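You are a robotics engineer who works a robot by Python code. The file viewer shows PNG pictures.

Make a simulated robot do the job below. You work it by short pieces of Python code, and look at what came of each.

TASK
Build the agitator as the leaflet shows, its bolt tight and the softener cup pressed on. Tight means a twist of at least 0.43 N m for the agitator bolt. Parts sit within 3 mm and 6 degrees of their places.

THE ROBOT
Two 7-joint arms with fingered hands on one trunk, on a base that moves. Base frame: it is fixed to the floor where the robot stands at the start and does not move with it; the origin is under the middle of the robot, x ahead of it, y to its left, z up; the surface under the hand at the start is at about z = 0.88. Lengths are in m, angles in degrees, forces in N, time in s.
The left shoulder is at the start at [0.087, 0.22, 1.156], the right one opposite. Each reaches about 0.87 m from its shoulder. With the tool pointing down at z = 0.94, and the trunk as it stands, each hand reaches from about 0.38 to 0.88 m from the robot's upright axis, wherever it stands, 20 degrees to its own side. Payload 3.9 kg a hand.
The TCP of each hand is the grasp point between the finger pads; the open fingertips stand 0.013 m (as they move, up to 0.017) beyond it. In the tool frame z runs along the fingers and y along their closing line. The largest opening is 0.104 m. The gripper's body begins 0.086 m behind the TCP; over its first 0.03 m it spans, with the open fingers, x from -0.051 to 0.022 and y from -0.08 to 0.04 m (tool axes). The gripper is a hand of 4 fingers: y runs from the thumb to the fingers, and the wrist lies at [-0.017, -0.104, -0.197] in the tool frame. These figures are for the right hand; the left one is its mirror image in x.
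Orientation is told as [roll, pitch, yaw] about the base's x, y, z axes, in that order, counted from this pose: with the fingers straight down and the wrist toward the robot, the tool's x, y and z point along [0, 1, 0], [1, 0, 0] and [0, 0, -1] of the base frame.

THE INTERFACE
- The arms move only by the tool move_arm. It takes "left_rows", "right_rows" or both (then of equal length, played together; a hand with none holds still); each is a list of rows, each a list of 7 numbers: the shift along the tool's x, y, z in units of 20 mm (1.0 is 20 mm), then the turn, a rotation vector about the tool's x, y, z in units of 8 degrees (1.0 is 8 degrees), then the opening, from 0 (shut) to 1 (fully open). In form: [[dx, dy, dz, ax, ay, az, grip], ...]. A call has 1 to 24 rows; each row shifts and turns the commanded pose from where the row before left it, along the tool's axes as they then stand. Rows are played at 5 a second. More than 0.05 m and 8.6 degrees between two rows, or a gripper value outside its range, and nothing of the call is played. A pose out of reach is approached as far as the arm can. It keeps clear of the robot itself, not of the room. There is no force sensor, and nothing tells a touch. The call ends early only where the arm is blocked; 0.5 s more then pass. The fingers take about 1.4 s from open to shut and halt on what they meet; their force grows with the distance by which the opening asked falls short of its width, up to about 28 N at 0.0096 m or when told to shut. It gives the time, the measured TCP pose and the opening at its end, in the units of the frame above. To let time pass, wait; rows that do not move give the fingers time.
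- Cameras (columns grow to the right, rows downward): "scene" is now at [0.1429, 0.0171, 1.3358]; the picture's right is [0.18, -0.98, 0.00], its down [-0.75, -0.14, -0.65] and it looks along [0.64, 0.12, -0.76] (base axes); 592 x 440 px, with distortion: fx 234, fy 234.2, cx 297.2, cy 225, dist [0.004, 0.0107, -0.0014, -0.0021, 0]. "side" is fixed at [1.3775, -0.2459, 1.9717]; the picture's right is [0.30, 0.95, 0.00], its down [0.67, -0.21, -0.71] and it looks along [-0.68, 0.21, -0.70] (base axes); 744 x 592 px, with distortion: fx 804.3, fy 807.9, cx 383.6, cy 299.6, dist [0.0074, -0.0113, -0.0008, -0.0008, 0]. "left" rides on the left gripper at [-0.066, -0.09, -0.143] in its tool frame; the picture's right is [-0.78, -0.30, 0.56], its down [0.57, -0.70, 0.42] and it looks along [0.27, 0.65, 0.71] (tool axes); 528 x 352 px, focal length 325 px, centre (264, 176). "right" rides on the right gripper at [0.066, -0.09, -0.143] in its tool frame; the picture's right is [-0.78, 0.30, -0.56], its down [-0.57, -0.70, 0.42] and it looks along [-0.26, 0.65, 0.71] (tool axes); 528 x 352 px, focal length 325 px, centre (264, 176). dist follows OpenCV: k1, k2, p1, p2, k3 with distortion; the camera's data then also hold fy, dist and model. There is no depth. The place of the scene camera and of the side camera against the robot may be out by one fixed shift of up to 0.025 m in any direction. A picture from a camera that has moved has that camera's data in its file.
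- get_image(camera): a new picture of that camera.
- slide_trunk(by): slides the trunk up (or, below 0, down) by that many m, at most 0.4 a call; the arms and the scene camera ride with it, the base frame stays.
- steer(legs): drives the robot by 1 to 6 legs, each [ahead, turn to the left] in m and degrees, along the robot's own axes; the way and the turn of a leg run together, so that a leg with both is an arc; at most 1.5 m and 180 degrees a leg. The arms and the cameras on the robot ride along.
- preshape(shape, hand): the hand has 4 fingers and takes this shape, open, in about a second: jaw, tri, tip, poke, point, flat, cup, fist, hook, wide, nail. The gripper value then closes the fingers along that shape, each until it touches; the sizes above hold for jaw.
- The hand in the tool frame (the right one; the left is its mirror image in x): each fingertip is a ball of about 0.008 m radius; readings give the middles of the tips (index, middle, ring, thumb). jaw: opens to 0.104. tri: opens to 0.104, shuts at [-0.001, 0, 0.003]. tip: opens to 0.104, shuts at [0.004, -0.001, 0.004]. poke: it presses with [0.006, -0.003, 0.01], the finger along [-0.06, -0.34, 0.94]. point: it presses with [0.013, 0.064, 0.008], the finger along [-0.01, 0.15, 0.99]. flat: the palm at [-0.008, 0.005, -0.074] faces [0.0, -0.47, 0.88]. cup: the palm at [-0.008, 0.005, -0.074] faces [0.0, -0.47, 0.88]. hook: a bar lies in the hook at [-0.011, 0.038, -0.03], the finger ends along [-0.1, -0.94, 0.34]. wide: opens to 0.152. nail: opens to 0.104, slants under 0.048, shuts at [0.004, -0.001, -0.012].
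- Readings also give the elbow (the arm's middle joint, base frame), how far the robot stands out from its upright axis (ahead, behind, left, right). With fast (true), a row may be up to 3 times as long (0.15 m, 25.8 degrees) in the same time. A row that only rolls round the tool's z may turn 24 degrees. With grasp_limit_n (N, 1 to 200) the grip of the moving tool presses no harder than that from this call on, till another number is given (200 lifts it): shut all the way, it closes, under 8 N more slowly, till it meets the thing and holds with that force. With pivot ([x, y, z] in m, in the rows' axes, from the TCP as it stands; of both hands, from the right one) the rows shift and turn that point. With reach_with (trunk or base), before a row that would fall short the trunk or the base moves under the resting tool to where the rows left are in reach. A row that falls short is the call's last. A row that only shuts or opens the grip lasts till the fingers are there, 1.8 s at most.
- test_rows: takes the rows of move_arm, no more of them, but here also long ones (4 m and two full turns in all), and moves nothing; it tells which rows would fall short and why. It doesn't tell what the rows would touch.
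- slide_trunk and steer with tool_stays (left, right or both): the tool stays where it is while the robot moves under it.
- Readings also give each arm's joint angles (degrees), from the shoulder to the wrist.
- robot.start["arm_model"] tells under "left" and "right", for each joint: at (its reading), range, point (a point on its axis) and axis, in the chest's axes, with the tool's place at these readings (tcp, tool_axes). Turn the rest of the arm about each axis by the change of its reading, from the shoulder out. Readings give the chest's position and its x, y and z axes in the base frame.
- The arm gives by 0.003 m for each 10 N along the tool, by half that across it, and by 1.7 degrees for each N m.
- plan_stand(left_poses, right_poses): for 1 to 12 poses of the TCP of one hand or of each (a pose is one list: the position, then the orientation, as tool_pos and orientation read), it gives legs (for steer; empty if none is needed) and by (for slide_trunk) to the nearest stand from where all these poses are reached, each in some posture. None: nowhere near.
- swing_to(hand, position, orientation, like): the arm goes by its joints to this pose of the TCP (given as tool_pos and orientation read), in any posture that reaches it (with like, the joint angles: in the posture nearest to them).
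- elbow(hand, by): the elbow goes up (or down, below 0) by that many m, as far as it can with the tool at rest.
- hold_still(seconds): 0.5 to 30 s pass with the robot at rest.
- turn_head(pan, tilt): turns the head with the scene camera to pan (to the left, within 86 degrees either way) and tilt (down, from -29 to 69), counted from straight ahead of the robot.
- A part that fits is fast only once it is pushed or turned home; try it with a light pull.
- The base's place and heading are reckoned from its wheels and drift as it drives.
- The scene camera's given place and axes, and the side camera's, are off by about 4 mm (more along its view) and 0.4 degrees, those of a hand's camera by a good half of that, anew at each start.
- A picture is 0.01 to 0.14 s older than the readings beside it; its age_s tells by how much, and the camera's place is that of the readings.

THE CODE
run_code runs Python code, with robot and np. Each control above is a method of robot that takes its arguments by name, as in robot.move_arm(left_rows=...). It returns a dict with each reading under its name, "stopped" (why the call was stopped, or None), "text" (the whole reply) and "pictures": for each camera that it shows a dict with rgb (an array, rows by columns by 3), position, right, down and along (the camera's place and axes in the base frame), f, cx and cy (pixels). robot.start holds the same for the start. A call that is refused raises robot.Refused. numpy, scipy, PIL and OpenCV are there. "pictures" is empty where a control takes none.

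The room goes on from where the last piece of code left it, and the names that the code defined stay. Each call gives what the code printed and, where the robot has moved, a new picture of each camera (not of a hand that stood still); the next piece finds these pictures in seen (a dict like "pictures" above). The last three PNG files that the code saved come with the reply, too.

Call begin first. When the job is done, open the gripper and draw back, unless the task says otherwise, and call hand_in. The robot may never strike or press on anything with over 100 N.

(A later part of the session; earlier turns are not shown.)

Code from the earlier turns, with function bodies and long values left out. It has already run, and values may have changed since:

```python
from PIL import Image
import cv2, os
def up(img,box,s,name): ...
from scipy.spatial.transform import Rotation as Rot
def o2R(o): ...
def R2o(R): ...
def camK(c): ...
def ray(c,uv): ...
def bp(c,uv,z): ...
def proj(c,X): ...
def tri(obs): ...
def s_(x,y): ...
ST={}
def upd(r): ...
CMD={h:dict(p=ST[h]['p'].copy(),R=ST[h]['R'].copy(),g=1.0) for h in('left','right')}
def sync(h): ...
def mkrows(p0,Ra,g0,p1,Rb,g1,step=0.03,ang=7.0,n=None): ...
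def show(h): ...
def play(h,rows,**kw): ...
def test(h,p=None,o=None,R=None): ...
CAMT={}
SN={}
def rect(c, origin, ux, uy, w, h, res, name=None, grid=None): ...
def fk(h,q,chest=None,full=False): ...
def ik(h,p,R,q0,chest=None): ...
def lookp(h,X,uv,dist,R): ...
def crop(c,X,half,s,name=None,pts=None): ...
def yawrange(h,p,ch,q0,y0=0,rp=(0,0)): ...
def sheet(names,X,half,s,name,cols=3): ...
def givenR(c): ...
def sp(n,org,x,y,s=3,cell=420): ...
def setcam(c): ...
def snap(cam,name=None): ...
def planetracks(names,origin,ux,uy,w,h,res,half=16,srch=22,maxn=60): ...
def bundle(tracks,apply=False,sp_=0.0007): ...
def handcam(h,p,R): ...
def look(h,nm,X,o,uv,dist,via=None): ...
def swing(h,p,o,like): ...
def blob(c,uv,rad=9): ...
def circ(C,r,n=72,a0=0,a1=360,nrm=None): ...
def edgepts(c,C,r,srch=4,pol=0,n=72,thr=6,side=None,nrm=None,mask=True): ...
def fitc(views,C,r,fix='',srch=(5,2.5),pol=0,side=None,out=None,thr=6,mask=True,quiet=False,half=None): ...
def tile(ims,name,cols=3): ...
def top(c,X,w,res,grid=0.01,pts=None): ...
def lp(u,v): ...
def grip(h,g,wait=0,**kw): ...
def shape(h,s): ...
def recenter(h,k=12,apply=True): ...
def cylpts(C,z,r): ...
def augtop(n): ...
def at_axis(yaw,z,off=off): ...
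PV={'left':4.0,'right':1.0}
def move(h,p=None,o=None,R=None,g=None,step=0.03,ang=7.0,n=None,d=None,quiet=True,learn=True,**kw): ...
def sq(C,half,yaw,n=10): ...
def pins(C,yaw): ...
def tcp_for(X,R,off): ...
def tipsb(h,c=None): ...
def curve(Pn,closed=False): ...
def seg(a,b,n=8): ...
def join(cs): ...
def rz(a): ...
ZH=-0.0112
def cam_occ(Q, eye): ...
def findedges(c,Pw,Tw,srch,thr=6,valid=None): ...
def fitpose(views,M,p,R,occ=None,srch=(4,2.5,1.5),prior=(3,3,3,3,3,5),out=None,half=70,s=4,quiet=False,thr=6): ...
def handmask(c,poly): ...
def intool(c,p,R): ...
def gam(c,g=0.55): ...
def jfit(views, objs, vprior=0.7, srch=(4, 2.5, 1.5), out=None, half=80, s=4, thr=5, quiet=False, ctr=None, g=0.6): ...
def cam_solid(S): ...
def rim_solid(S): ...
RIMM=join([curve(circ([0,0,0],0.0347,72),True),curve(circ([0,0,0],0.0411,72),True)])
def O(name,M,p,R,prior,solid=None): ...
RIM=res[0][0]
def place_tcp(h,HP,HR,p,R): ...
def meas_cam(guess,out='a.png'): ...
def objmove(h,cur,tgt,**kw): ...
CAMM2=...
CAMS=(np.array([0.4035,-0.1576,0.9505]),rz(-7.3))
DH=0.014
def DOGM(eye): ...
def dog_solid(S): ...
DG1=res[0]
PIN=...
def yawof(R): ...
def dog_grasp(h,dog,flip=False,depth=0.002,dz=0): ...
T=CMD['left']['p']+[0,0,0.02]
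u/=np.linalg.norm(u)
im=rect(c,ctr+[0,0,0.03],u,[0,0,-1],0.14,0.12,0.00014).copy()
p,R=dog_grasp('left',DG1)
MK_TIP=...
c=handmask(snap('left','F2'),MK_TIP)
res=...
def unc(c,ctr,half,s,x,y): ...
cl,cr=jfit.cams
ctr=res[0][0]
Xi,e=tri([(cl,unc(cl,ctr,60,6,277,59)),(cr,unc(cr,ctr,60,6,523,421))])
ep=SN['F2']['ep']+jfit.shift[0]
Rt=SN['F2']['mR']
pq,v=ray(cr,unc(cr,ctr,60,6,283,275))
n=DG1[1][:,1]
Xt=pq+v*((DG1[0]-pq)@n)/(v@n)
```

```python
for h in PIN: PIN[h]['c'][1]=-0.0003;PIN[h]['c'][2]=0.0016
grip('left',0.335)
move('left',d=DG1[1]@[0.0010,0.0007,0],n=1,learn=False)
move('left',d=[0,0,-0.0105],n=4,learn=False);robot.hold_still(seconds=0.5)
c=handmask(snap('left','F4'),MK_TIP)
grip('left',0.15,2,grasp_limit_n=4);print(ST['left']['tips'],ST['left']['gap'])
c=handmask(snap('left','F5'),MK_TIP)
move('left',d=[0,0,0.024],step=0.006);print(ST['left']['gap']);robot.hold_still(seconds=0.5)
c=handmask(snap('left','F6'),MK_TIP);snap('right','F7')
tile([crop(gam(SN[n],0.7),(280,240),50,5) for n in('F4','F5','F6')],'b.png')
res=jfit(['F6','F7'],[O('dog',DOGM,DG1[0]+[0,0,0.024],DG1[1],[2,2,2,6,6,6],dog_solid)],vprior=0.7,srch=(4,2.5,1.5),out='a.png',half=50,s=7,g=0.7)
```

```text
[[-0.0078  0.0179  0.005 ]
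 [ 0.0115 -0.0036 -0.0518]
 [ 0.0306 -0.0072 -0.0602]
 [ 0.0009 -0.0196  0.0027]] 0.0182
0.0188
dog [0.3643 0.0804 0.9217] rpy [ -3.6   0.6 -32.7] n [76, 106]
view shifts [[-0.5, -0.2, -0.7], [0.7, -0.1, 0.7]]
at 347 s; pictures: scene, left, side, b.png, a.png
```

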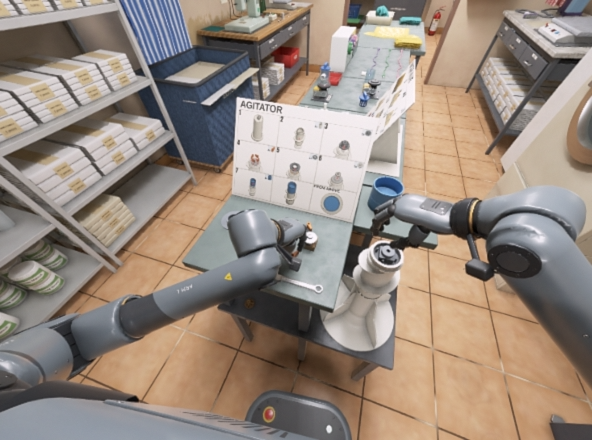

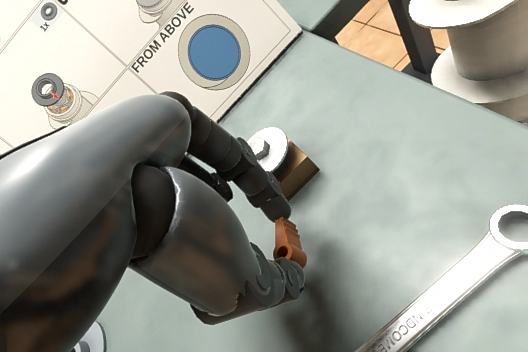

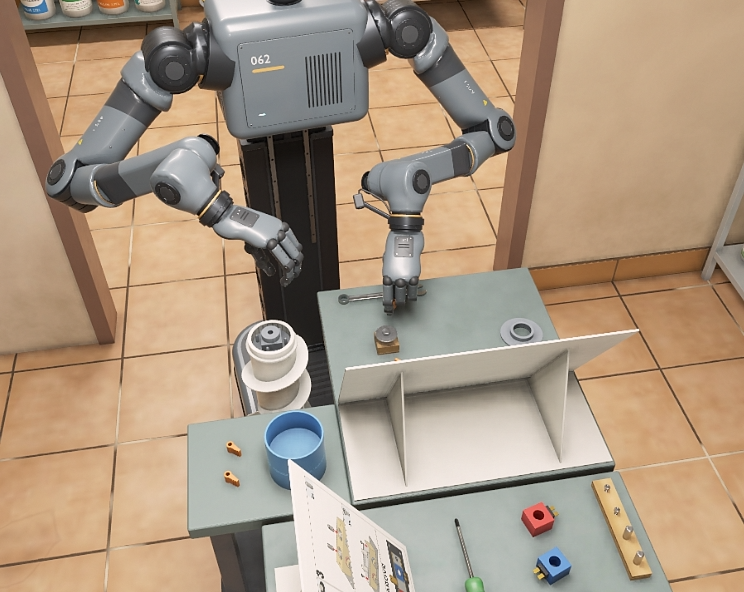

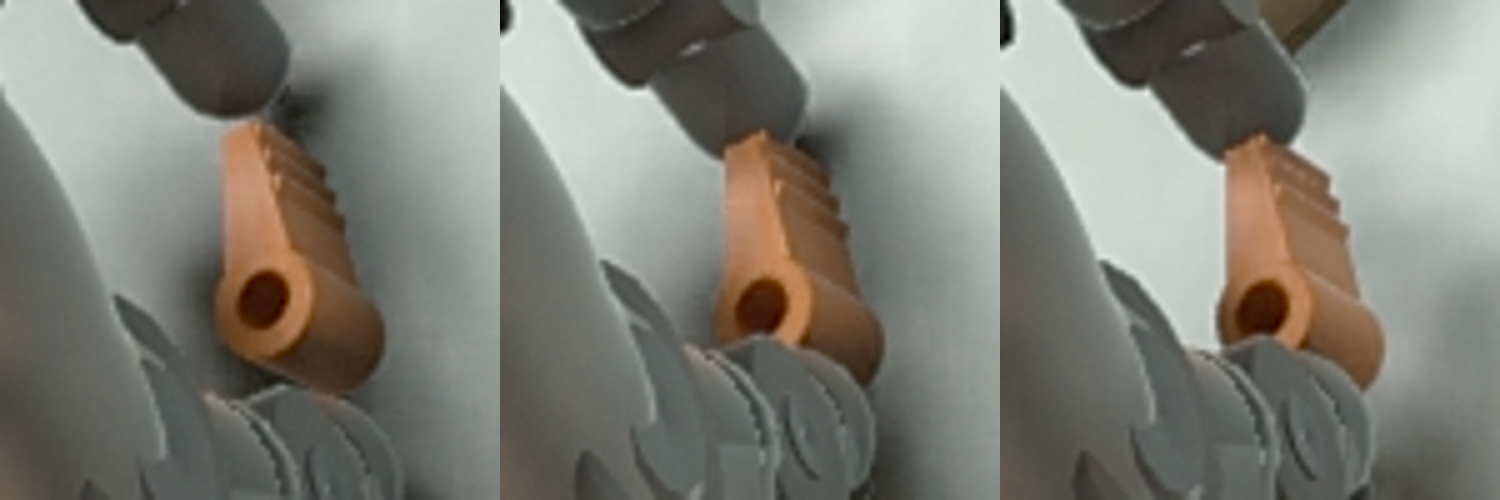

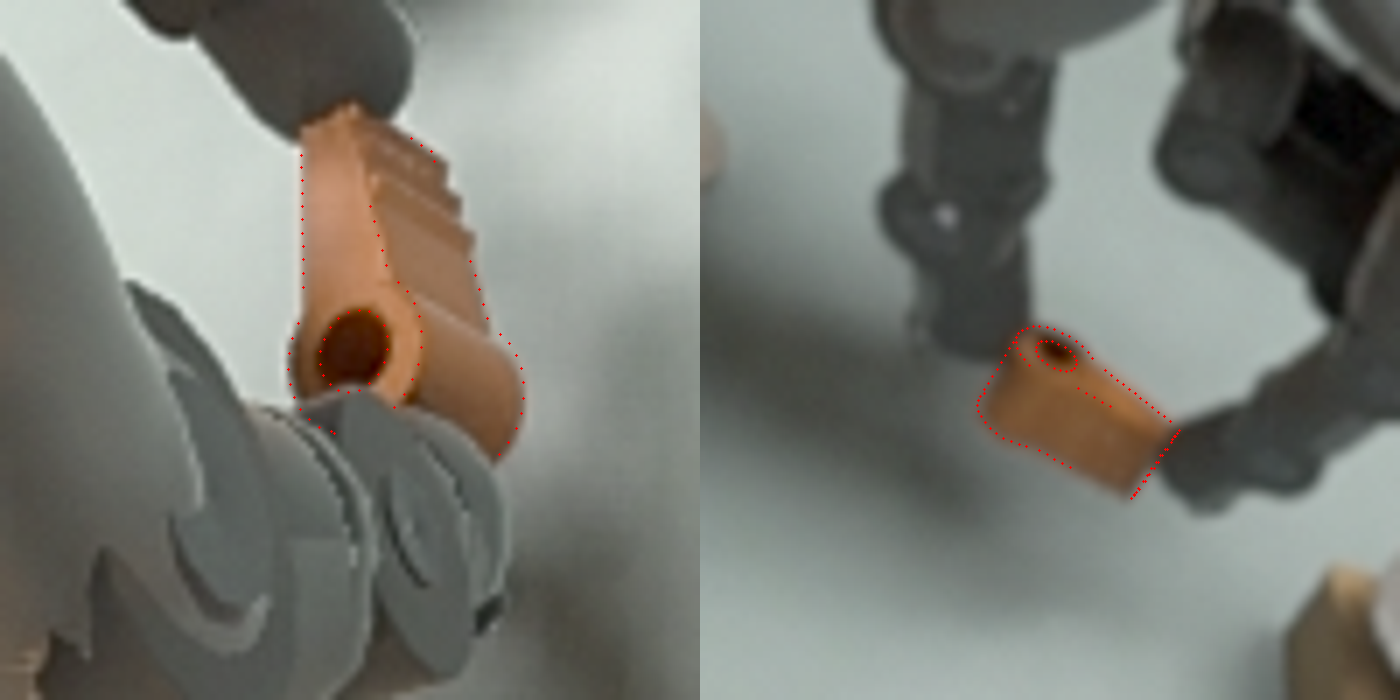

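```python
HP,HR=intool(SN['F6'],res[0][0]-jfit.shift[0],res[0][1]);print(HP)
def pin_pos(k):
    a=np.radians(yawof(CAMS[1])-17.5+90*k); return CAMS[0]+[0.0256*np.cos(a),0.0256*np.sin(a),ZH]
def dog_target(k,clear):
    return pin_pos(k)+[0,0,DH+clear],rz(yawof(CAMS[1])+87+90*k)
def CAMM3(eye):
    cs=[CAMM2]
    for k in range(4):
        a=np.radians(-17.5+90*k);q=np.array([0.0256*np.cos(a),0.0256*np.sin(a),ZH]);b=np.arctan2(eye[1]-q[1],eye[0]-q[0])
        for s in(-1,1):
            w=q+0.0024*np.array([np.cos(b+s*np.pi/2),np.sin(b+s*np.pi/2),0]);cs.append(seg(w-[0,0,0.001],w-[0,0,0.012],5))
    return join(cs)
move('right',[0.30,-0.30,1.05],o=[0,-15,25])
move('left',d=[0,0,0.07],step=0.02)
p,R=place_tcp('left',HP,HR,*dog_target(2,0.03));print(p,R2o(R),test('left',p,R=R))
move('left',p,R=R,step=0.02,quiet=False)
T=pin_pos(2)+[0,0,0.005]
for o in([0,-15,20],[0,-20,30]):
    Rr=o2R(o);pr=lookp('right',T,(150,110),0.22,Rr);print(o,pr,pr+Rr@CAMT['right']['p'],test('right',pr,R=Rr))
```

```text
[-0.0025 -0.0075 -0.0008]
right p [ 0.3424 -0.1781  1.0498] o [ -0.1 -14.9  45.9] gap 0.0252 q [6.0, -10.0, 8.4, 143.9, 31.8, -110.6, -33.2] elb [0.027, -0.1775, 0.9693] t 348.1
   err mm [ 42.4 121.9  -0.2] deg [-0.1  0.  20.9]
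time_s: 348.1
left_tool_pos: [0.3715, 0.0805, 0.9219]
left_orientation: [0.1, -2.0, -20.0]
left_finger_gap: 0.0211
left_shape: tip
left_fingertips: [[-0.0071, 0.0167, 0.0054], [0.0112, -0.0029, -0.054], [0.0304, -0.006, -0.0618], [0.0, -0.0205, 0.0031]]
left_joint angles: [12.9, 40.8, -44.7, 129.8, 12.6, -74.7, 42.8]
left_elbow: [0.0542, 0.3901, 1.0296]
right_tool_pos: [0.3424, -0.1781, 1.0498]
right_orientation: [-0.1, -14.9, 45.9]
right_finger_gap: 0.0252
right_shape: jaw
right_fingertips: [[0.0093, 0.0195, 0.0044], [-0.0102, 0.0209, 0.0035], [-0.0307, 0.0209, 0.0001], [0.0005, -0.0223, 0.0027]]
right_joint angles: [6.0, -10.0, 8.4, 143.9, 31.8, -110.6, -33.2]
right_elbow: [0.027, -0.1775, 0.9693]
right hand out of reach, approached as far as the arm can: row 3 (row 3: the arm would meet the robot's body; short by 0.022 m and 4.0 degrees)
right joints allow a turn about the tool's z of: [0.0, -210.0]
trunk travel left (down, up): [-0.704, 0.236]
robot x, y, heading: [-0.1022, 0.0013, 0.1]
stands out: [0.521, 0.235, 0.469, 0.345]
chest position: [-0.1029, -0.0017, 1.2505]
chest axes: [[1.0, -0.0012, 0.0], [0.0012, 1.0, 0.0003], [0.0, -0.0003, 1.0]]
head pan, tilt: [10.6, 49.7]
Traceback (most recent call last):
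  File "code65", line 14, in <module>
    move('right',[0.30,-0.30,1.05],o=[0,-15,25])
    ~~~~^^^^^^^^^^^^^^^^^^^^^^^^^^^^^^^^^^^^^^^^
  File "code43", line 17, in move
    print(r['text']); raise RuntimeError('stopped/short')
                      ^^^^^^^^^^^^^^^^^^^^^^^^^^^^^^^^^^^
RuntimeError: stopped/short
at 348 s; pictures: scene, right, side
```

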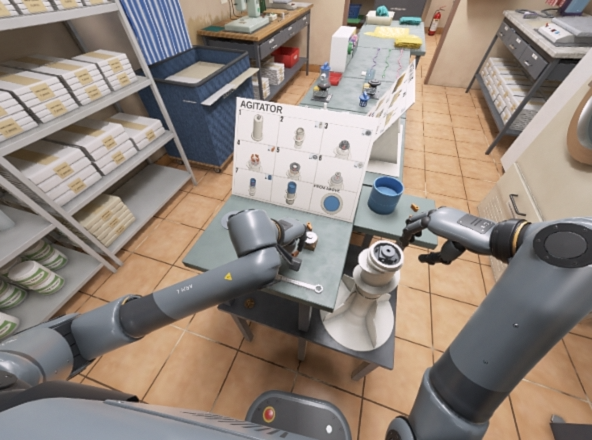

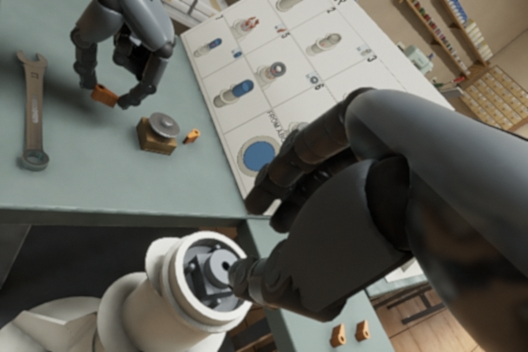

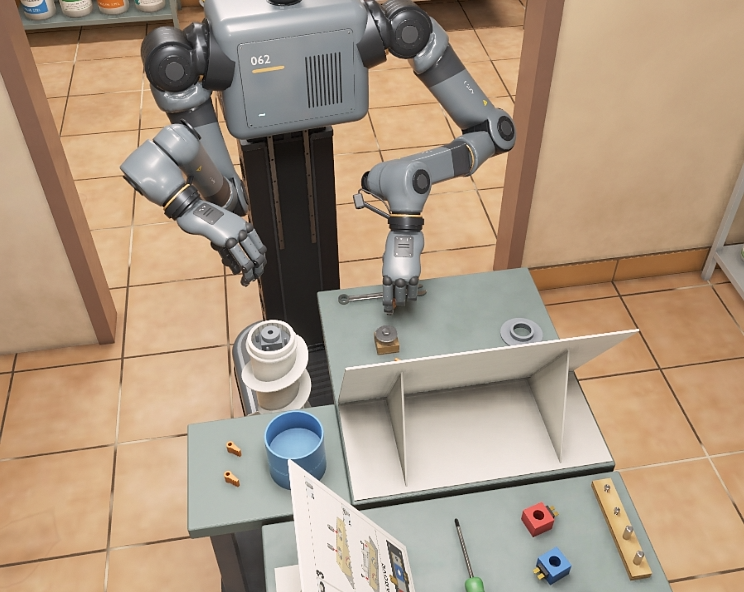

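```python
sync('right')
move('right',d=[0.04,0,0.05],learn=False,quiet=False)
swing('right',np.array([0.42,-0.34,1.12]),[0,0,30],[10,65,12,119,79,-84,-1]); PV['right']=0.2
_move=move
def move(h,p=None,o=None,R=None,d=None,**kw):
    c=CMD[h]; pp=c['p'].copy() if p is None else np.array(p,float)
    if d is not None: pp=pp+np.array(d,float)
    RR=(c['R'] if o is None else o2R(o)) if R is None else R
    if np.linalg.norm(pp-c['p'])>0.02 or np.linalg.norm(RR-c['R'])>0.1:
        t=test(h,pp,R=RR)
        if 'every row' not in t: raise RuntimeError('not played: '+t)
    return _move(h,pp,R=RR,**kw)
move('left',d=[0,0,0.07],step=0.02)
p,R=place_tcp('left',HP,HR,*dog_target(2,0.03));print(p,R2o(R))
move('left',p,R=R,step=0.02,quiet=False)
T=pin_pos(2)+[0,0,0.005]
for o in([0,-10,20],[0,-15,30],[0,-10,40]):
    Rr=o2R(o);pr=lookp('right',T,(170,90),0.23,Rr);print(o,pr,pr+Rr@CAMT['right']['p'],test('right',pr,R=Rr))
```

```text
right p [ 0.3814 -0.1765  1.1007] o [ -0.1 -14.8  45.9] gap 0.0252 q [16.8, 3.6, 9.2, 138.6, 41.7, -109.6, -19.4] elb [0.085, -0.2405, 0.9833] t 349.3
   err mm [-1.   1.6  0.9] deg [-0.1  0.1  0. ]
right p [ 0.42   -0.3407  1.12  ] o [ 0.1 -0.3 30.1] gap 0.0252 q [11.9, 64.5, 10.8, 121.2, 77.7, -84.4, 1.2] elb [0.0398, -0.4843, 1.1432] t 351.8
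None [ 0.  -0.7  0. ]
[ 0.3831 -0.1542  0.9831] [  3.5155  -3.2914 -87.7959]
left p [ 0.381  -0.1536  0.9847] o [  3.6  -3.2 -87.9] gap 0.0211 q [50.2, 20.3, -53.3, 103.4, 60.5, -67.9, -12.9] elb [0.2207, 0.2634, 1.0942] t 356.0
   err mm [-2.1  0.6  1.6] deg [ 0.1 -0.1 -0.1]
[0, -10, 20] [ 0.3416 -0.2554  0.9532] [ 0.2131 -0.2333  1.0765] every row is in reach
right fingertips at the last pose, as now bent (base frame): [[0.358, -0.24, 0.953], [0.365, -0.258, 0.953], [0.372, -0.277, 0.957], [0.322, -0.263, 0.947]]
[0, -15, 30] [ 0.3606 -0.2607  0.9468] [ 0.2213 -0.2664  1.0598] every row is in reach
right fingertips at the last pose, as now bent (base frame): [[0.374, -0.243, 0.948], [0.384, -0.26, 0.948], [0.394, -0.277, 0.952], [0.343, -0.271, 0.938]]
[0, -10, 40] [ 0.381  -0.2621  0.9532] [ 0.2528 -0.2853  1.0765] every row is in reach
right fingertips at the last pose, as now bent (base frame): [[0.39, -0.242, 0.953], [0.404, -0.257, 0.953], [0.416, -0.273, 0.957], [0.364, -0.276, 0.946]]
at 356 s; pictures: scene, right, left, side
```

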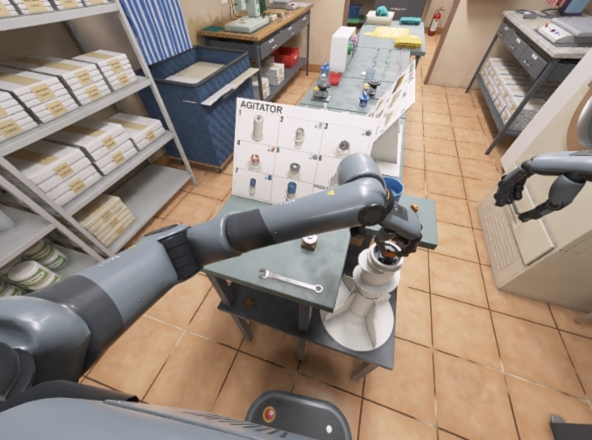

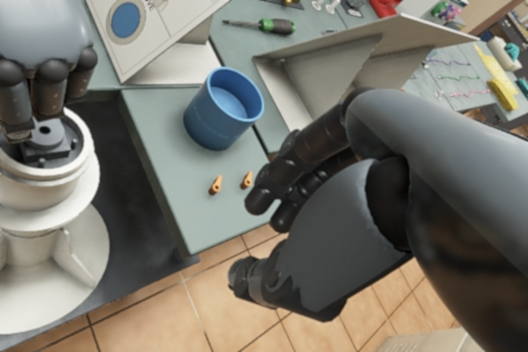

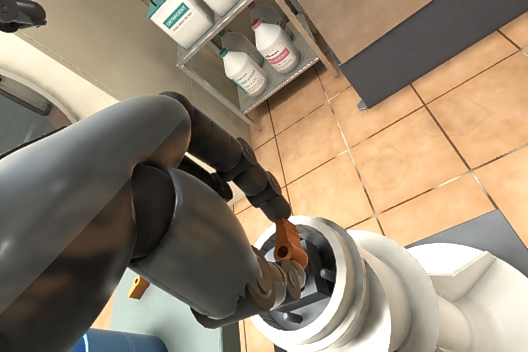

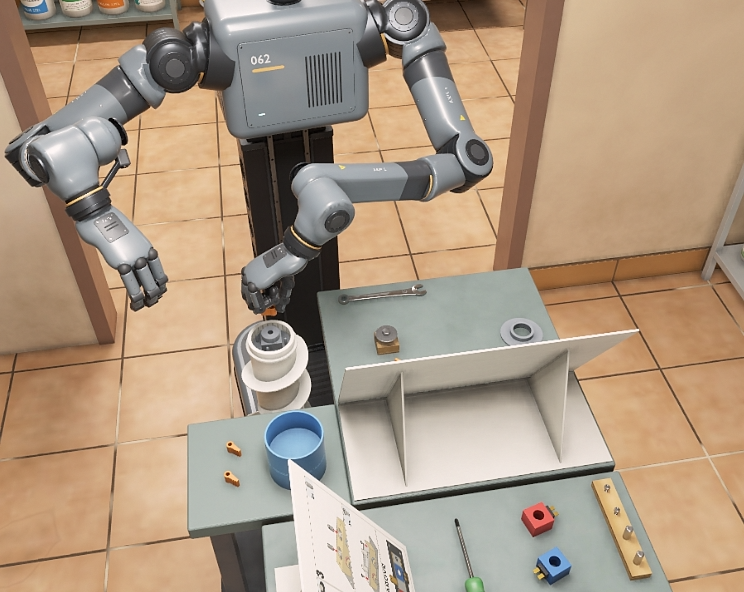

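```python
look('right','I0',T,[0,-12,20],(130,110),0.24)
def meas_dog(h,guess,k,out='a.png',masks=None,prior=(2,2,2,5,5,4),half=55,s=6,wait=True,srch=(3.5,2,1.5)):
    if wait: robot.hold_still(seconds=0.5)
    oh='right' if h=='left' else 'left'
    c=handmask(snap(h,'own'),MK_TIP if h=='left' else [[527-x,y] for x,y in MK_TIP]);snap(oh,'obs')
    res=jfit(['own','obs'],[O('dog',DOGM,guess[0],guess[1],prior,dog_solid),O('cam',CAMM3,CAMS[0],CAMS[1],[.05,.05,.05,.05,.05,.05],cam_solid),O('rim',RIMM,RIM,np.eye(3),[.3,.3,.1,.05,.05,.05],rim_solid)],out=out,ctr=pin_pos(k)+[0,0,0.008],half=half,s=s,srch=srch,quiet=True,g=0.7)
    d=res[0];b=d[0]+d[1]@[0,0,-DH]
    print('dog bottom - pin mm',((b-pin_pos(k))*1000).round(1),'rpy',Rot.from_matrix(dog_target(k,0)[1].T@d[1]).as_euler('xyz',degrees=True).round(1),'shift',(jfit.shift*1000).round(1).tolist(),'gap',ST[h]['gap'])
    return d
tgt=dog_target(2,0.008)
p,R=place_tcp('left',HP,HR,*tgt);move('left',p,R=R,step=0.006)
cur=meas_dog('left',tgt,2)
```

```text
I0 tcp [ 0.3545 -0.2651  0.9768] cam [ 0.222  -0.2444  1.0961] every row is in reach
right fingertips a
dog bottom - pin mm [-1.1  1.   8.1] rpy [ 0.1  0.5 -0.8] shift [[-0.4, 0.4, -0.2], [-0.4, 0.8, 0.7]] gap 0.0211
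at 360 s; pictures: scene, right, left, side, a.png
```

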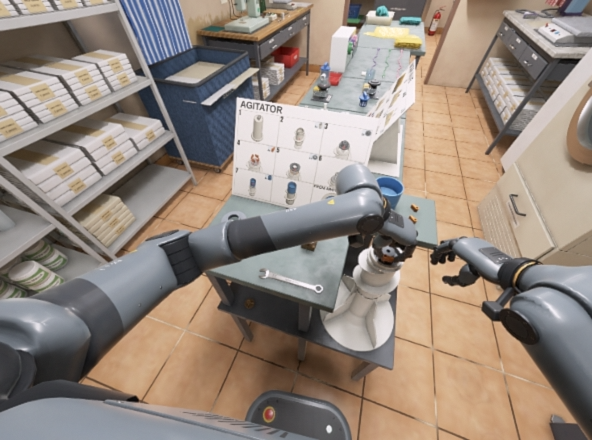

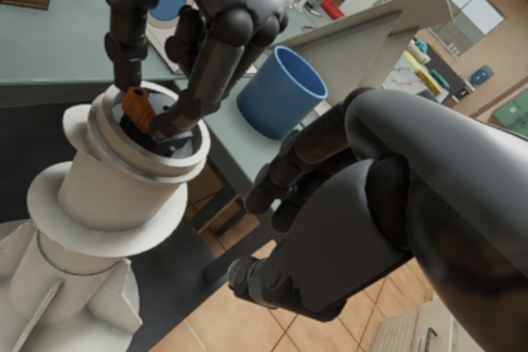

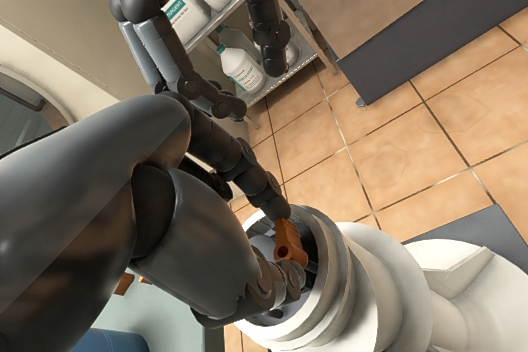

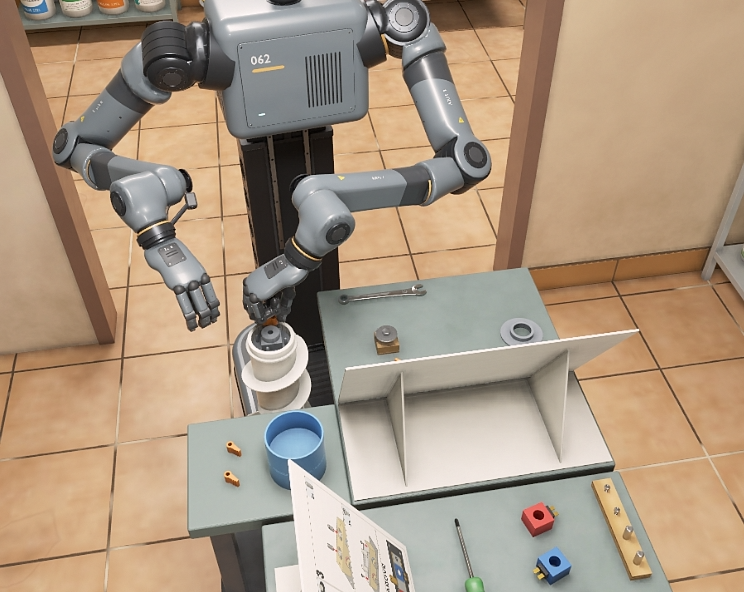

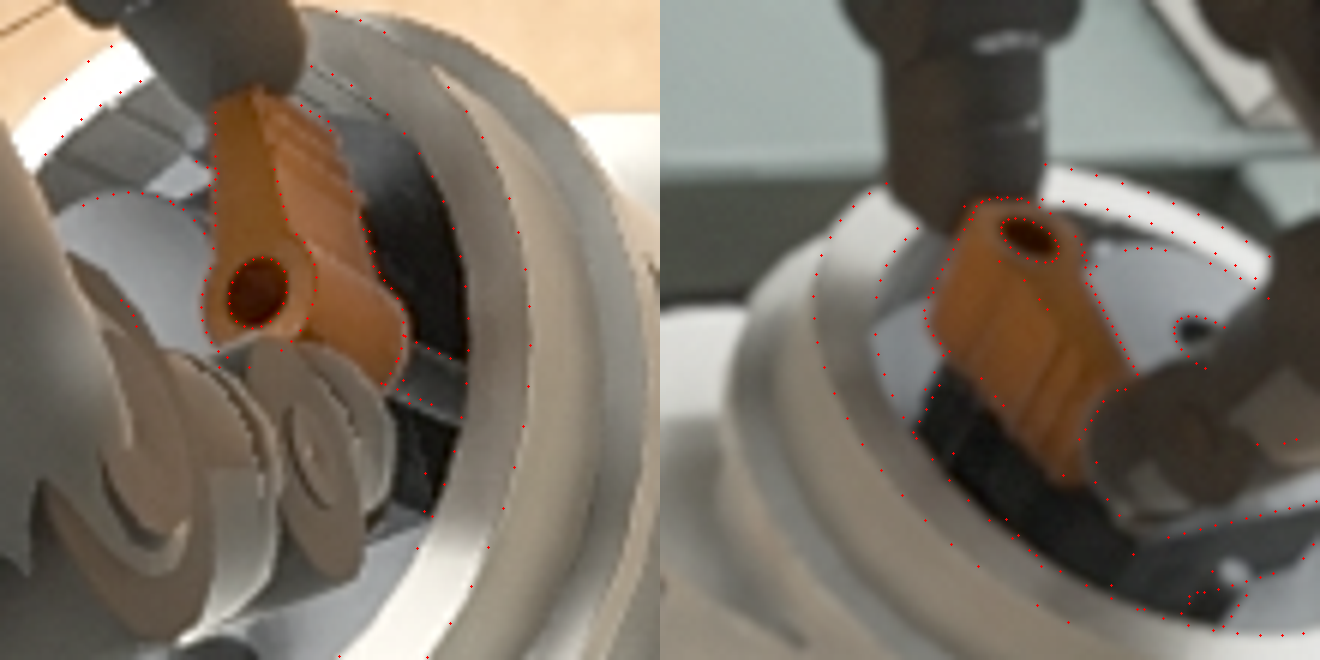

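```python
def dog_err(d,k,outw=0.0003):
    a=np.radians(yawof(CAMS[1])+90*k)
    return d[0]+d[1]@[0,0,-DH]-pin_pos(k)-outw*np.array([np.cos(a),np.sin(a),0])
def dog_step(h,cur,k,clear,gain=1.0,**kw):
    e=dog_err(cur,k);d=np.array([-e[0]*gain,-e[1]*gain,clear-e[2]])
    if np.linalg.norm(d[:2])>0.0002: move(h,d=[d[0],d[1],0],n=1,learn=False)
    if abs(d[2])>0.0002: move(h,d=[0,0,d[2]],n=max(1,int(abs(d[2])/0.001)),learn=False)
    return meas_dog(h,(cur[0]+d,cur[1]),k,**kw)
cur=dog_step('left',cur,2,0.004)
cur=dog_step('left',cur,2,0.0015)
```

```text
dog bottom - pin mm [-0.5 -0.2  3.6] rpy [-0.2 -1.7 -1.1] shift [[-0.4, 0.4, -0.5], [-0.1, 0.7, 0.5]] gap 0.0211
dog bottom - pin mm [ 0.9 -0.3  2.4] rpy [ 0.9 -2.3 -0.9] shift [[0.9, 0.7, 0.5], [-0.2, 0.8, 0.4]] gap 0.0211
at 364 s; pictures: scene, left, side, a.png
```

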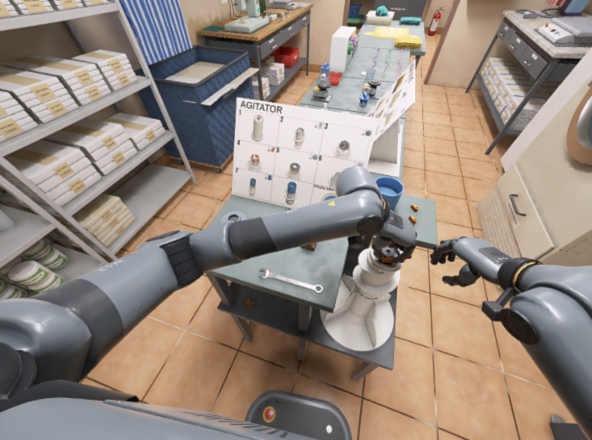

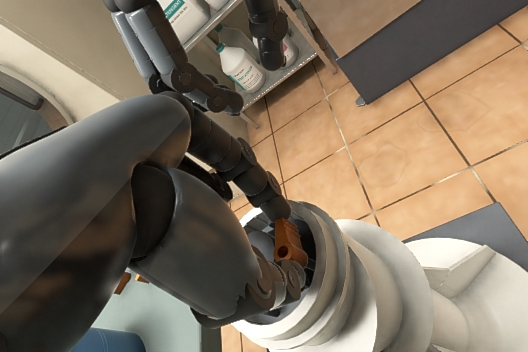

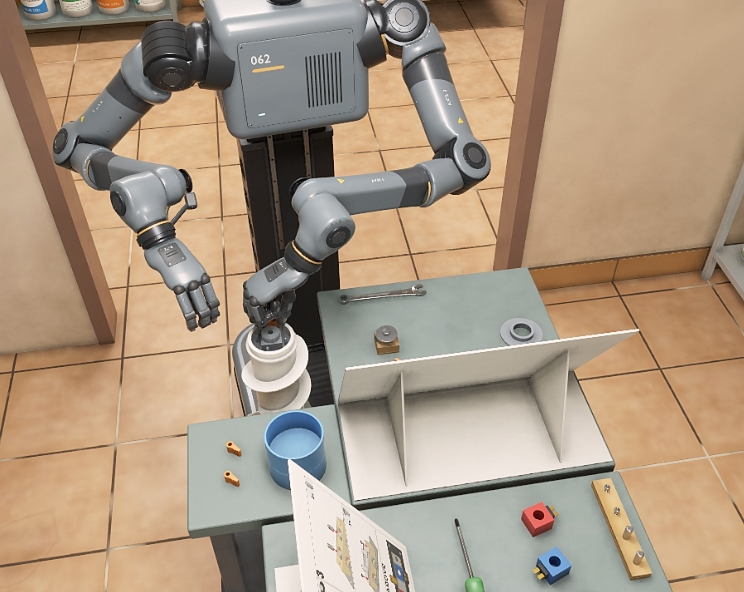

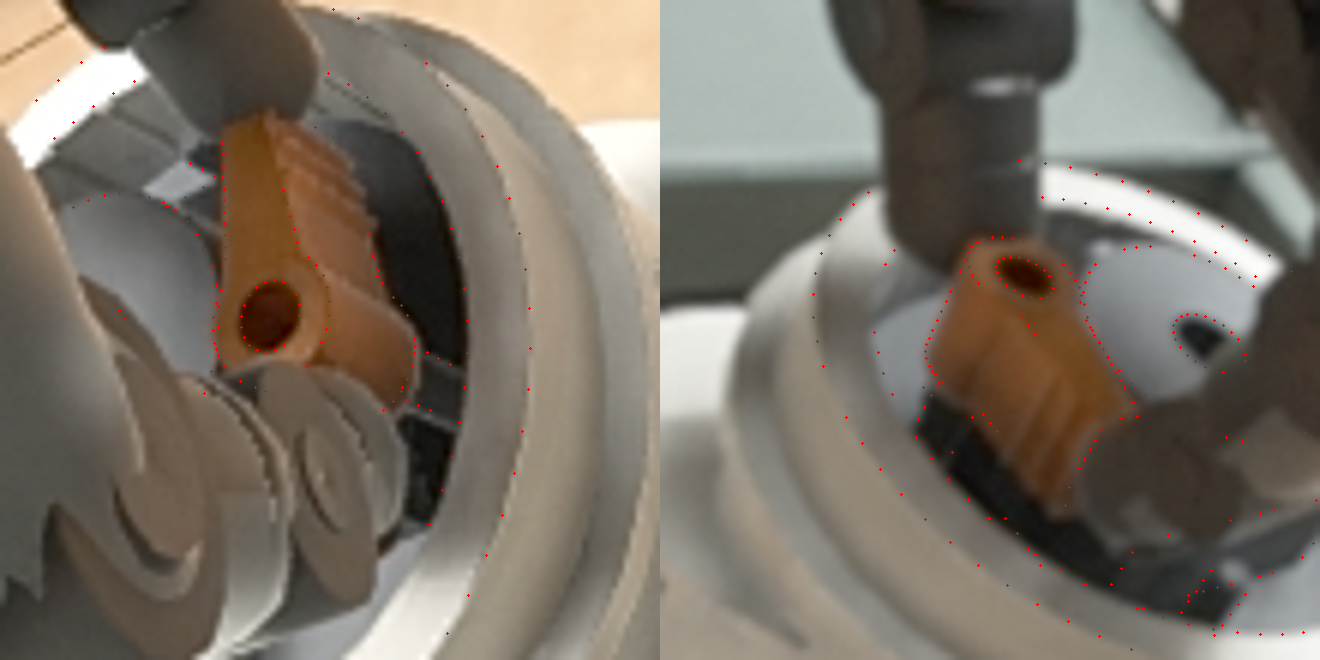

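```python
cur=dog_step('left',cur,2,0.0024,gain=0.8)
cur=dog_step('left',cur,2,0.001,gain=0.6,half=40,s=9)
```

```text
dog bottom - pin mm [-0.9 -0.6  2.7] rpy [-0.5 -7.6 -3.2] shift [[0.5, 0.5, 0.5], [-0.1, 0.7, 0.5]] gap 0.0211
dog bottom - pin mm [-0.1 -0.9  1.7] rpy [ 1.5 -7.5 -5.5] shift [[0.6, 0.6, 0.5], [-0.1, 0.7, 0.6]] gap 0.0212
at 366 s; pictures: scene, side, a.png
```

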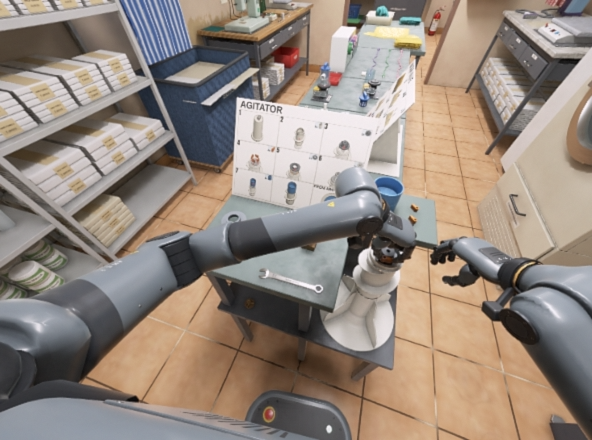

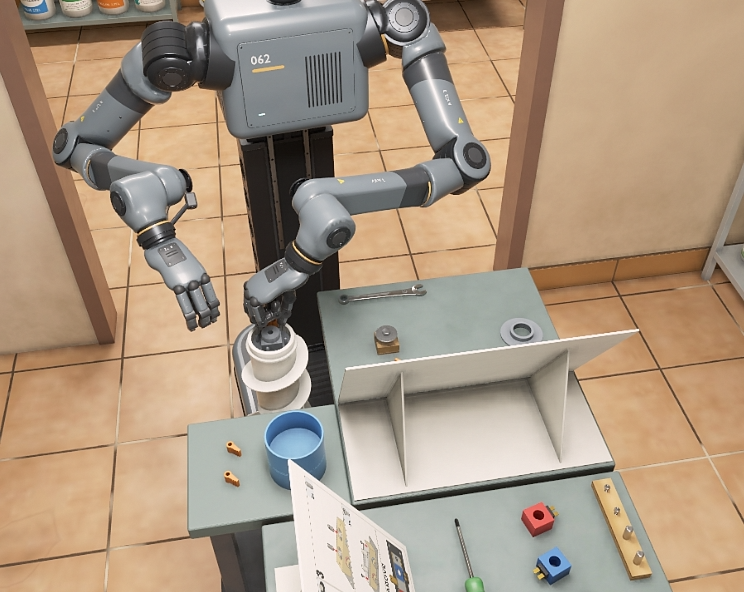

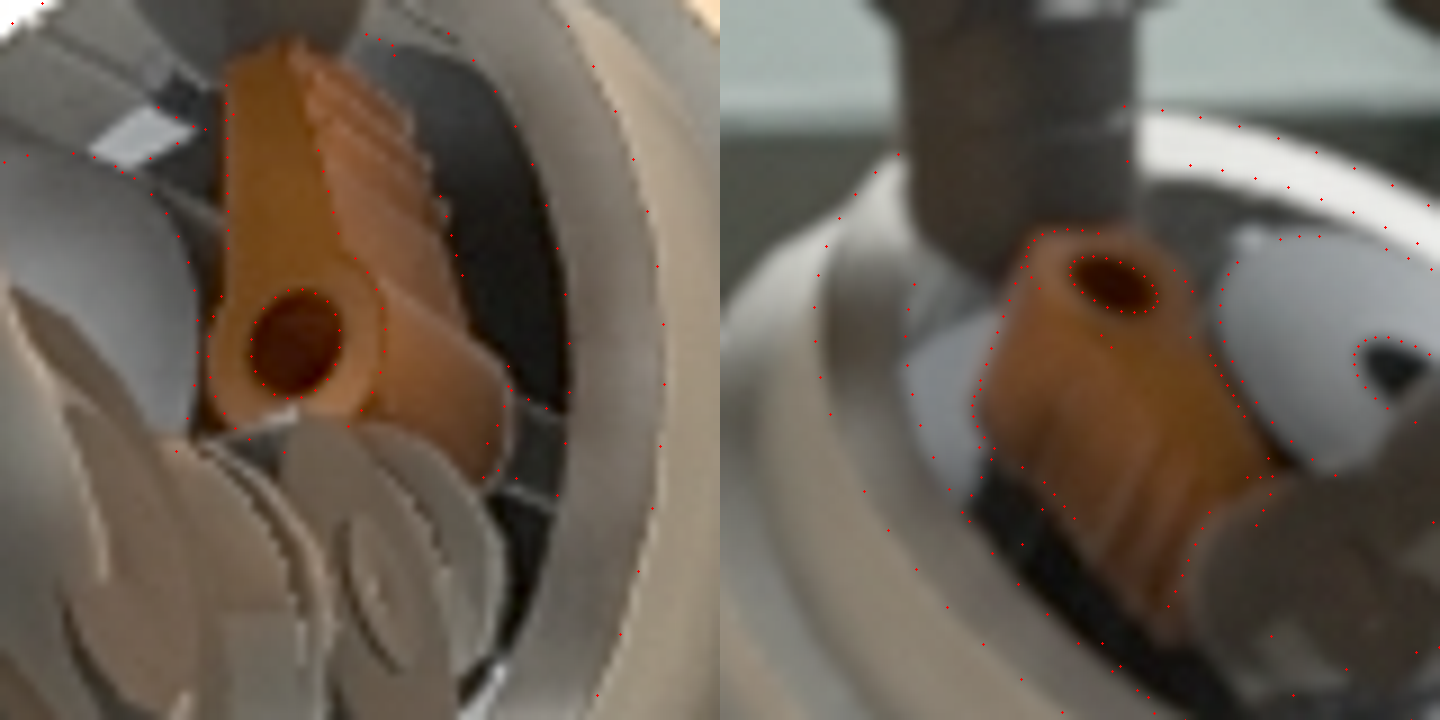

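```python
def capsule(S,a,b,r):
    a=np.array(a);b=np.array(b);d=b-a;t=np.clip(((S-a)@d)/(d@d),0,1)
    return np.linalg.norm(S-a-t[...,None]*d,axis=-1)<r
def held_solid(flip):
    def f(S):
        m=dog_solid(S)
        if not flip:
            return m|capsule(S,[0.0262,0,-0.002],[0.036,0,0.009],0.0078)|capsule(S,[0.036,0,0.009],[0.042,0,0.035],0.009)|capsule(S,[-0.0138,0,-0.002],[-0.022,0,0.012],0.009)|capsule(S,[-0.022,0,0.012],[-0.03,0,0.05],0.011)
        return m|capsule(S,[-0.0122,0,-0.002],[-0.022,0,0.009],0.0078)|capsule(S,[-0.022,0,0.009],[-0.028,0,0.035],0.009)|capsule(S,[0.028,0,-0.002],[0.036,0,0.012],0.009)|capsule(S,[0.036,0,0.012],[0.044,0,0.05],0.011)
    return f
FLIP=[False]
def mkmask(h): return MK_TIP if h=='left' else [[527-x,y] for x,y in MK_TIP]
def meas_dog(h,guess,k,out='a.png',prior=(2,2,2,1.2,1.2,1.2),half=45,s=8,wait=True,srch=(3,2,1.5)):
    if wait: robot.hold_still(seconds=0.5)
    oh='right' if h=='left' else 'left'
    c=handmask(snap(h,'own'),mkmask(h));snap(oh,'obs')
    res=jfit(['own','obs'],[O('dog',DOGM,guess[0],c['mR']@HR,prior,held_solid(FLIP[0])),O('cam',CAMM3,CAMS[0],CAMS[1],[.05,.05,.05,.05,.05,.05],cam_solid),O('rim',RIMM,RIM,np.eye(3),[.3,.3,.1,.05,.05,.05],rim_solid)],out=out,ctr=pin_pos(k)+[0,0,0.008],half=half,s=s,srch=srch,quiet=True,g=0.7)
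    d=res[0];b=d[0]+d[1]@[0,0,-DH]
    print('dog bottom - pin mm',((b-pin_pos(k))*1000).round(1),'rpy',Rot.from_matrix(dog_target(k,0)[1].T@d[1]).as_euler('xyz',degrees=True).round(1),'shift',(jfit.shift*1000).round(1).tolist(),'gap',ST[h]['gap'],'hole px',proj(jfit.cams[0],d[0]).round(1))
    return d
cur=meas_dog('left',cur,2)
print(proj(SN['F6'],SN['F6']['ep']+SN['F6']['mR']@HP))
```

```text
dog bottom - pin mm [0.5 0.8 1.4] rpy [ 1.7 -0.1  0.8] shift [[0.6, 0.6, 0.5], [-0.1, 0.8, 0.3]] gap 0.0212 hole px [282.4 250.7]
[282.0617 251.6205]
at 367 s; pictures: scene, side, a.png
```

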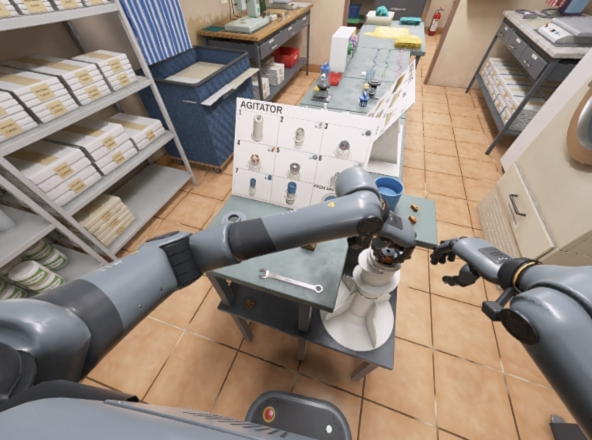

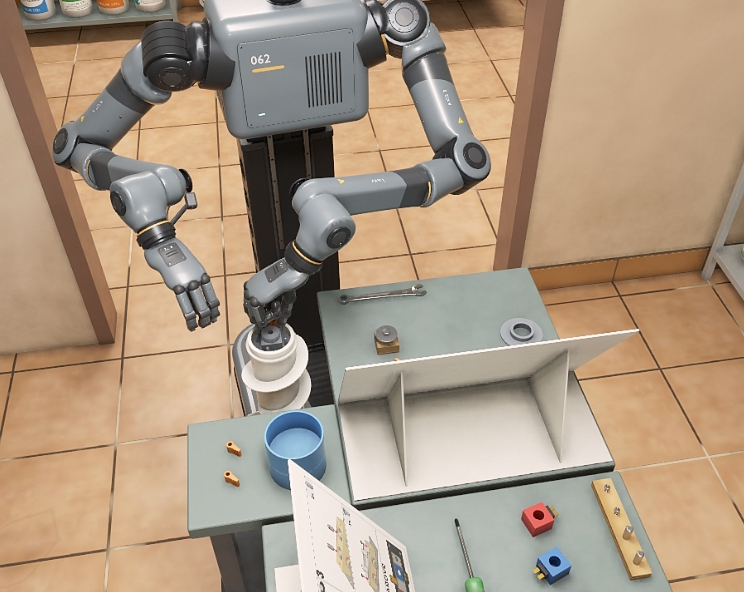

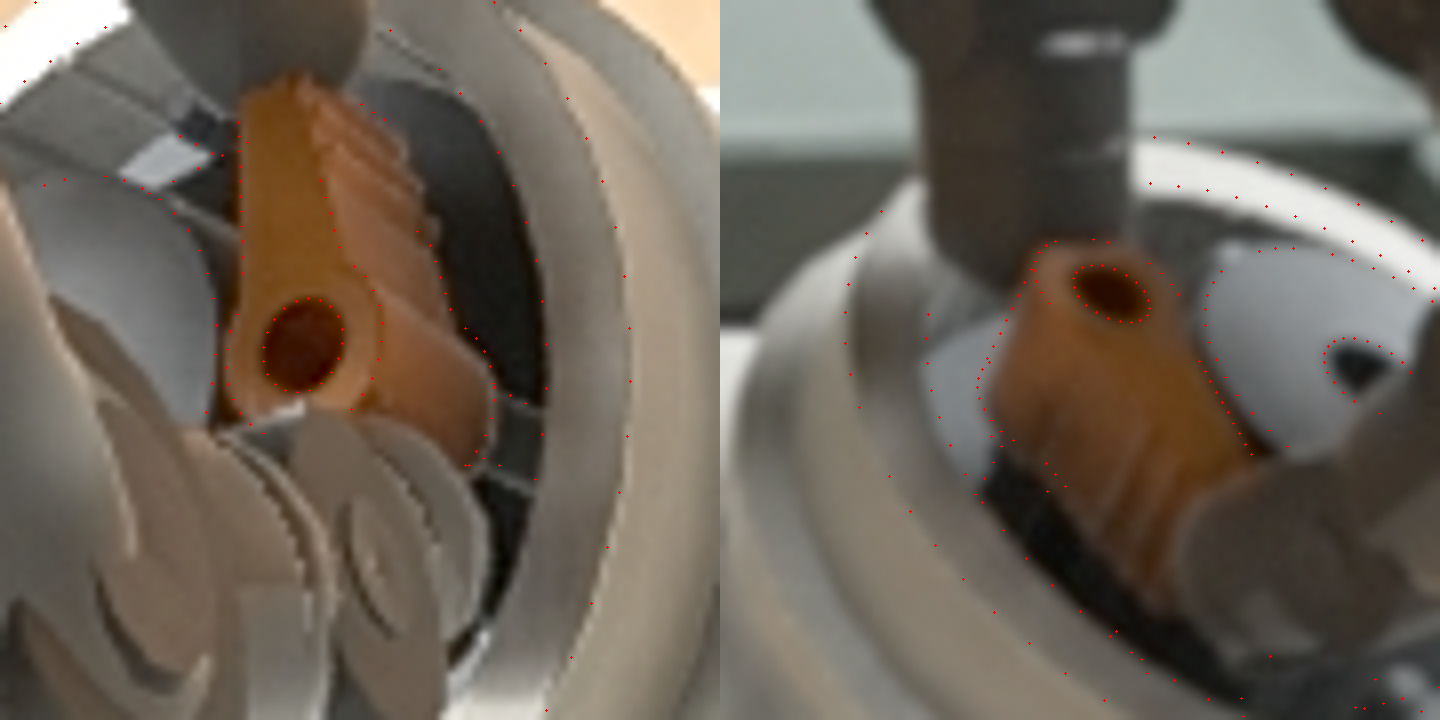

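```python
cur=dog_step('left',cur,2,0.0012,gain=0.8)
ref=proj(jfit.cams[0],cur[0])
for z in(-0.0008,-0.0025,-0.004):
    cur=dog_step('left',cur,2,z,gain=0.4)
    if np.linalg.norm(proj(jfit.cams[0],cur[0])-ref)>1.0 or dog_err(cur,2)[2]>z+0.0012: print('contact');break
```

```text
dog bottom - pin mm [0.5 0.7 1.3] rpy [ 1.6 -0.2  0.8] shift [[0.9, 1.0, 0.5], [-0.1, 0.8, 0.3]] gap 0.0212 hole px [282.3 250.7]
dog bottom - pin mm [ 0.3  0.8 -0.5] rpy [ 1.9 -0.2  0.1] shift [[0.6, 0.7, 1.1], [-0.2, 0.8, 0.3]] gap 0.0213 hole px [281.9 252.7]
contact
at 369 s; pictures: scene, side, a.png
```

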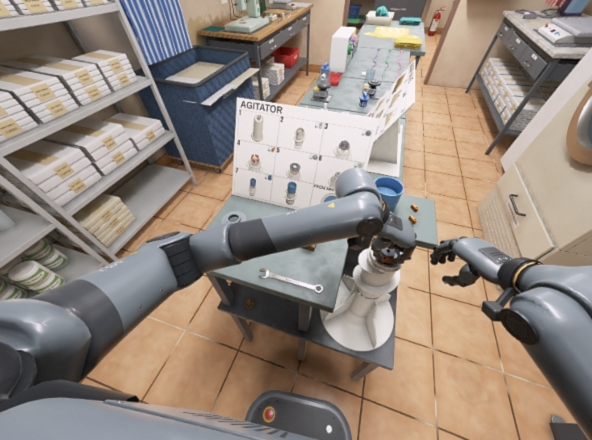

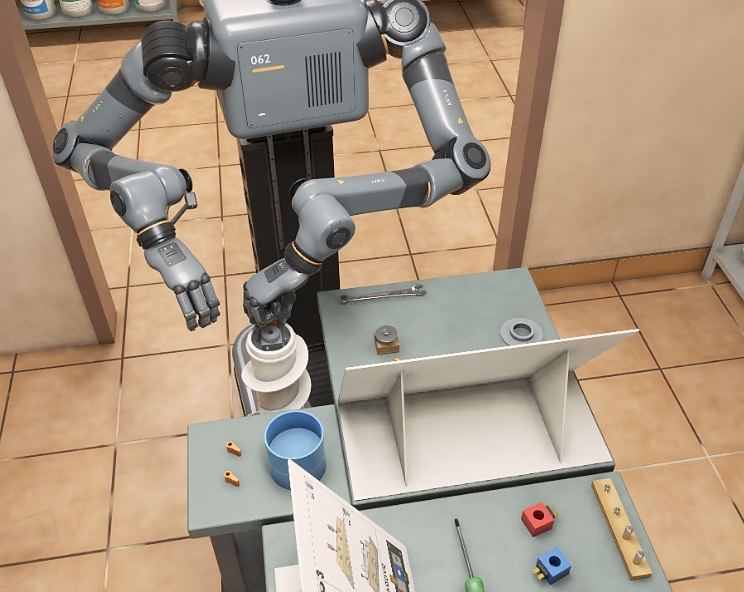

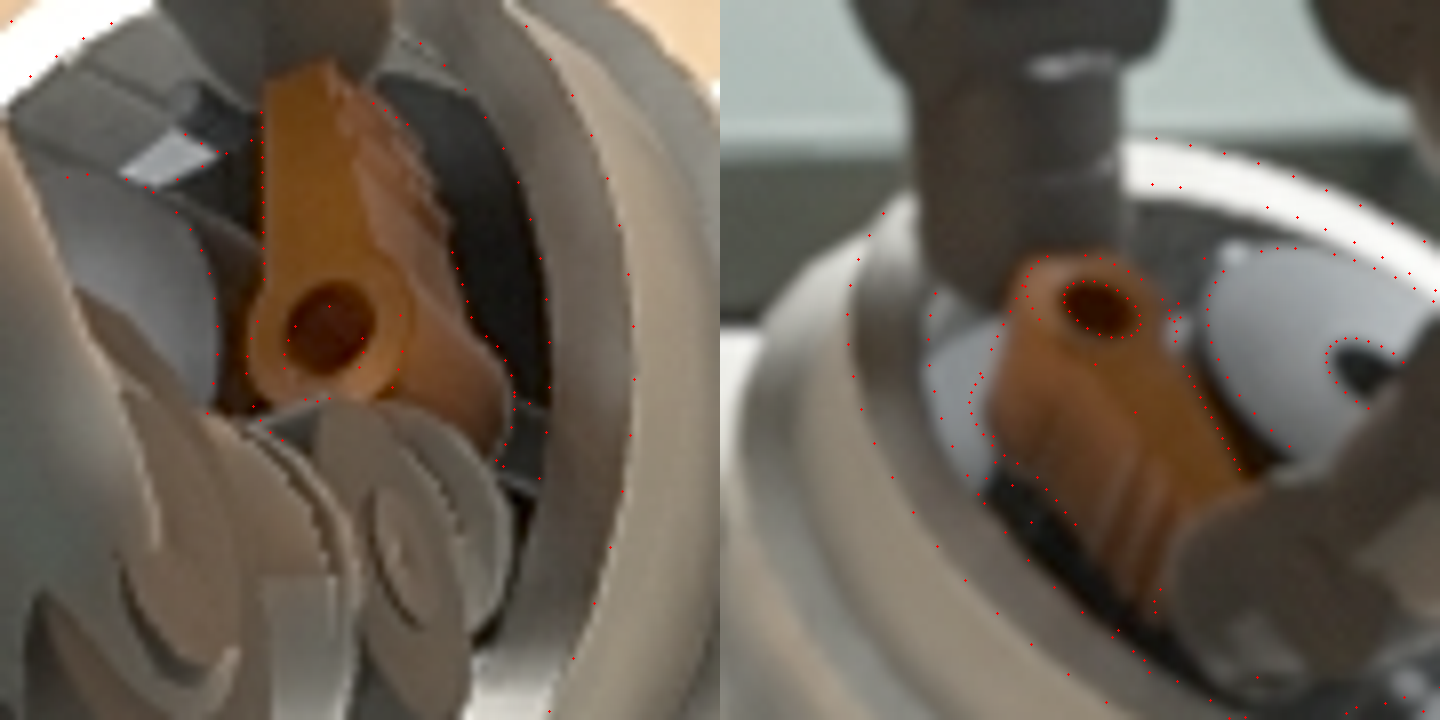

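```python
c1=meas_dog('left',cur,2,prior=(2,2,2,4,8,3),wait=False,out='b.png',srch=(4,2.5,1.5))
move('left',d=[0,0,0.0025],n=2,learn=False)
cur=meas_dog('left',(c1[0]+[0,0,0.002],c1[1]),2,prior=(2,2,2,4,8,3),srch=(4,2.5,1.5))
```

```text
dog bottom - pin mm [ 0.1 -0.5  0.8] rpy [ 8.1 -1.8 -0.2] shift [[0.7, 0.6, 0.9], [-0.3, 0.7, 0.4]] gap 0.0213 hole px [282.7 249.5]
dog bottom - pin mm [0.4 0.2 1.1] rpy [ 8.2 -2.9  0.4] shift [[0.7, 0.8, 0.5], [-0.3, 0.6, 0.5]] gap 0.0191 hole px [283.7 251.2]
at 370 s; pictures: scene, side, b.png, a.png
```

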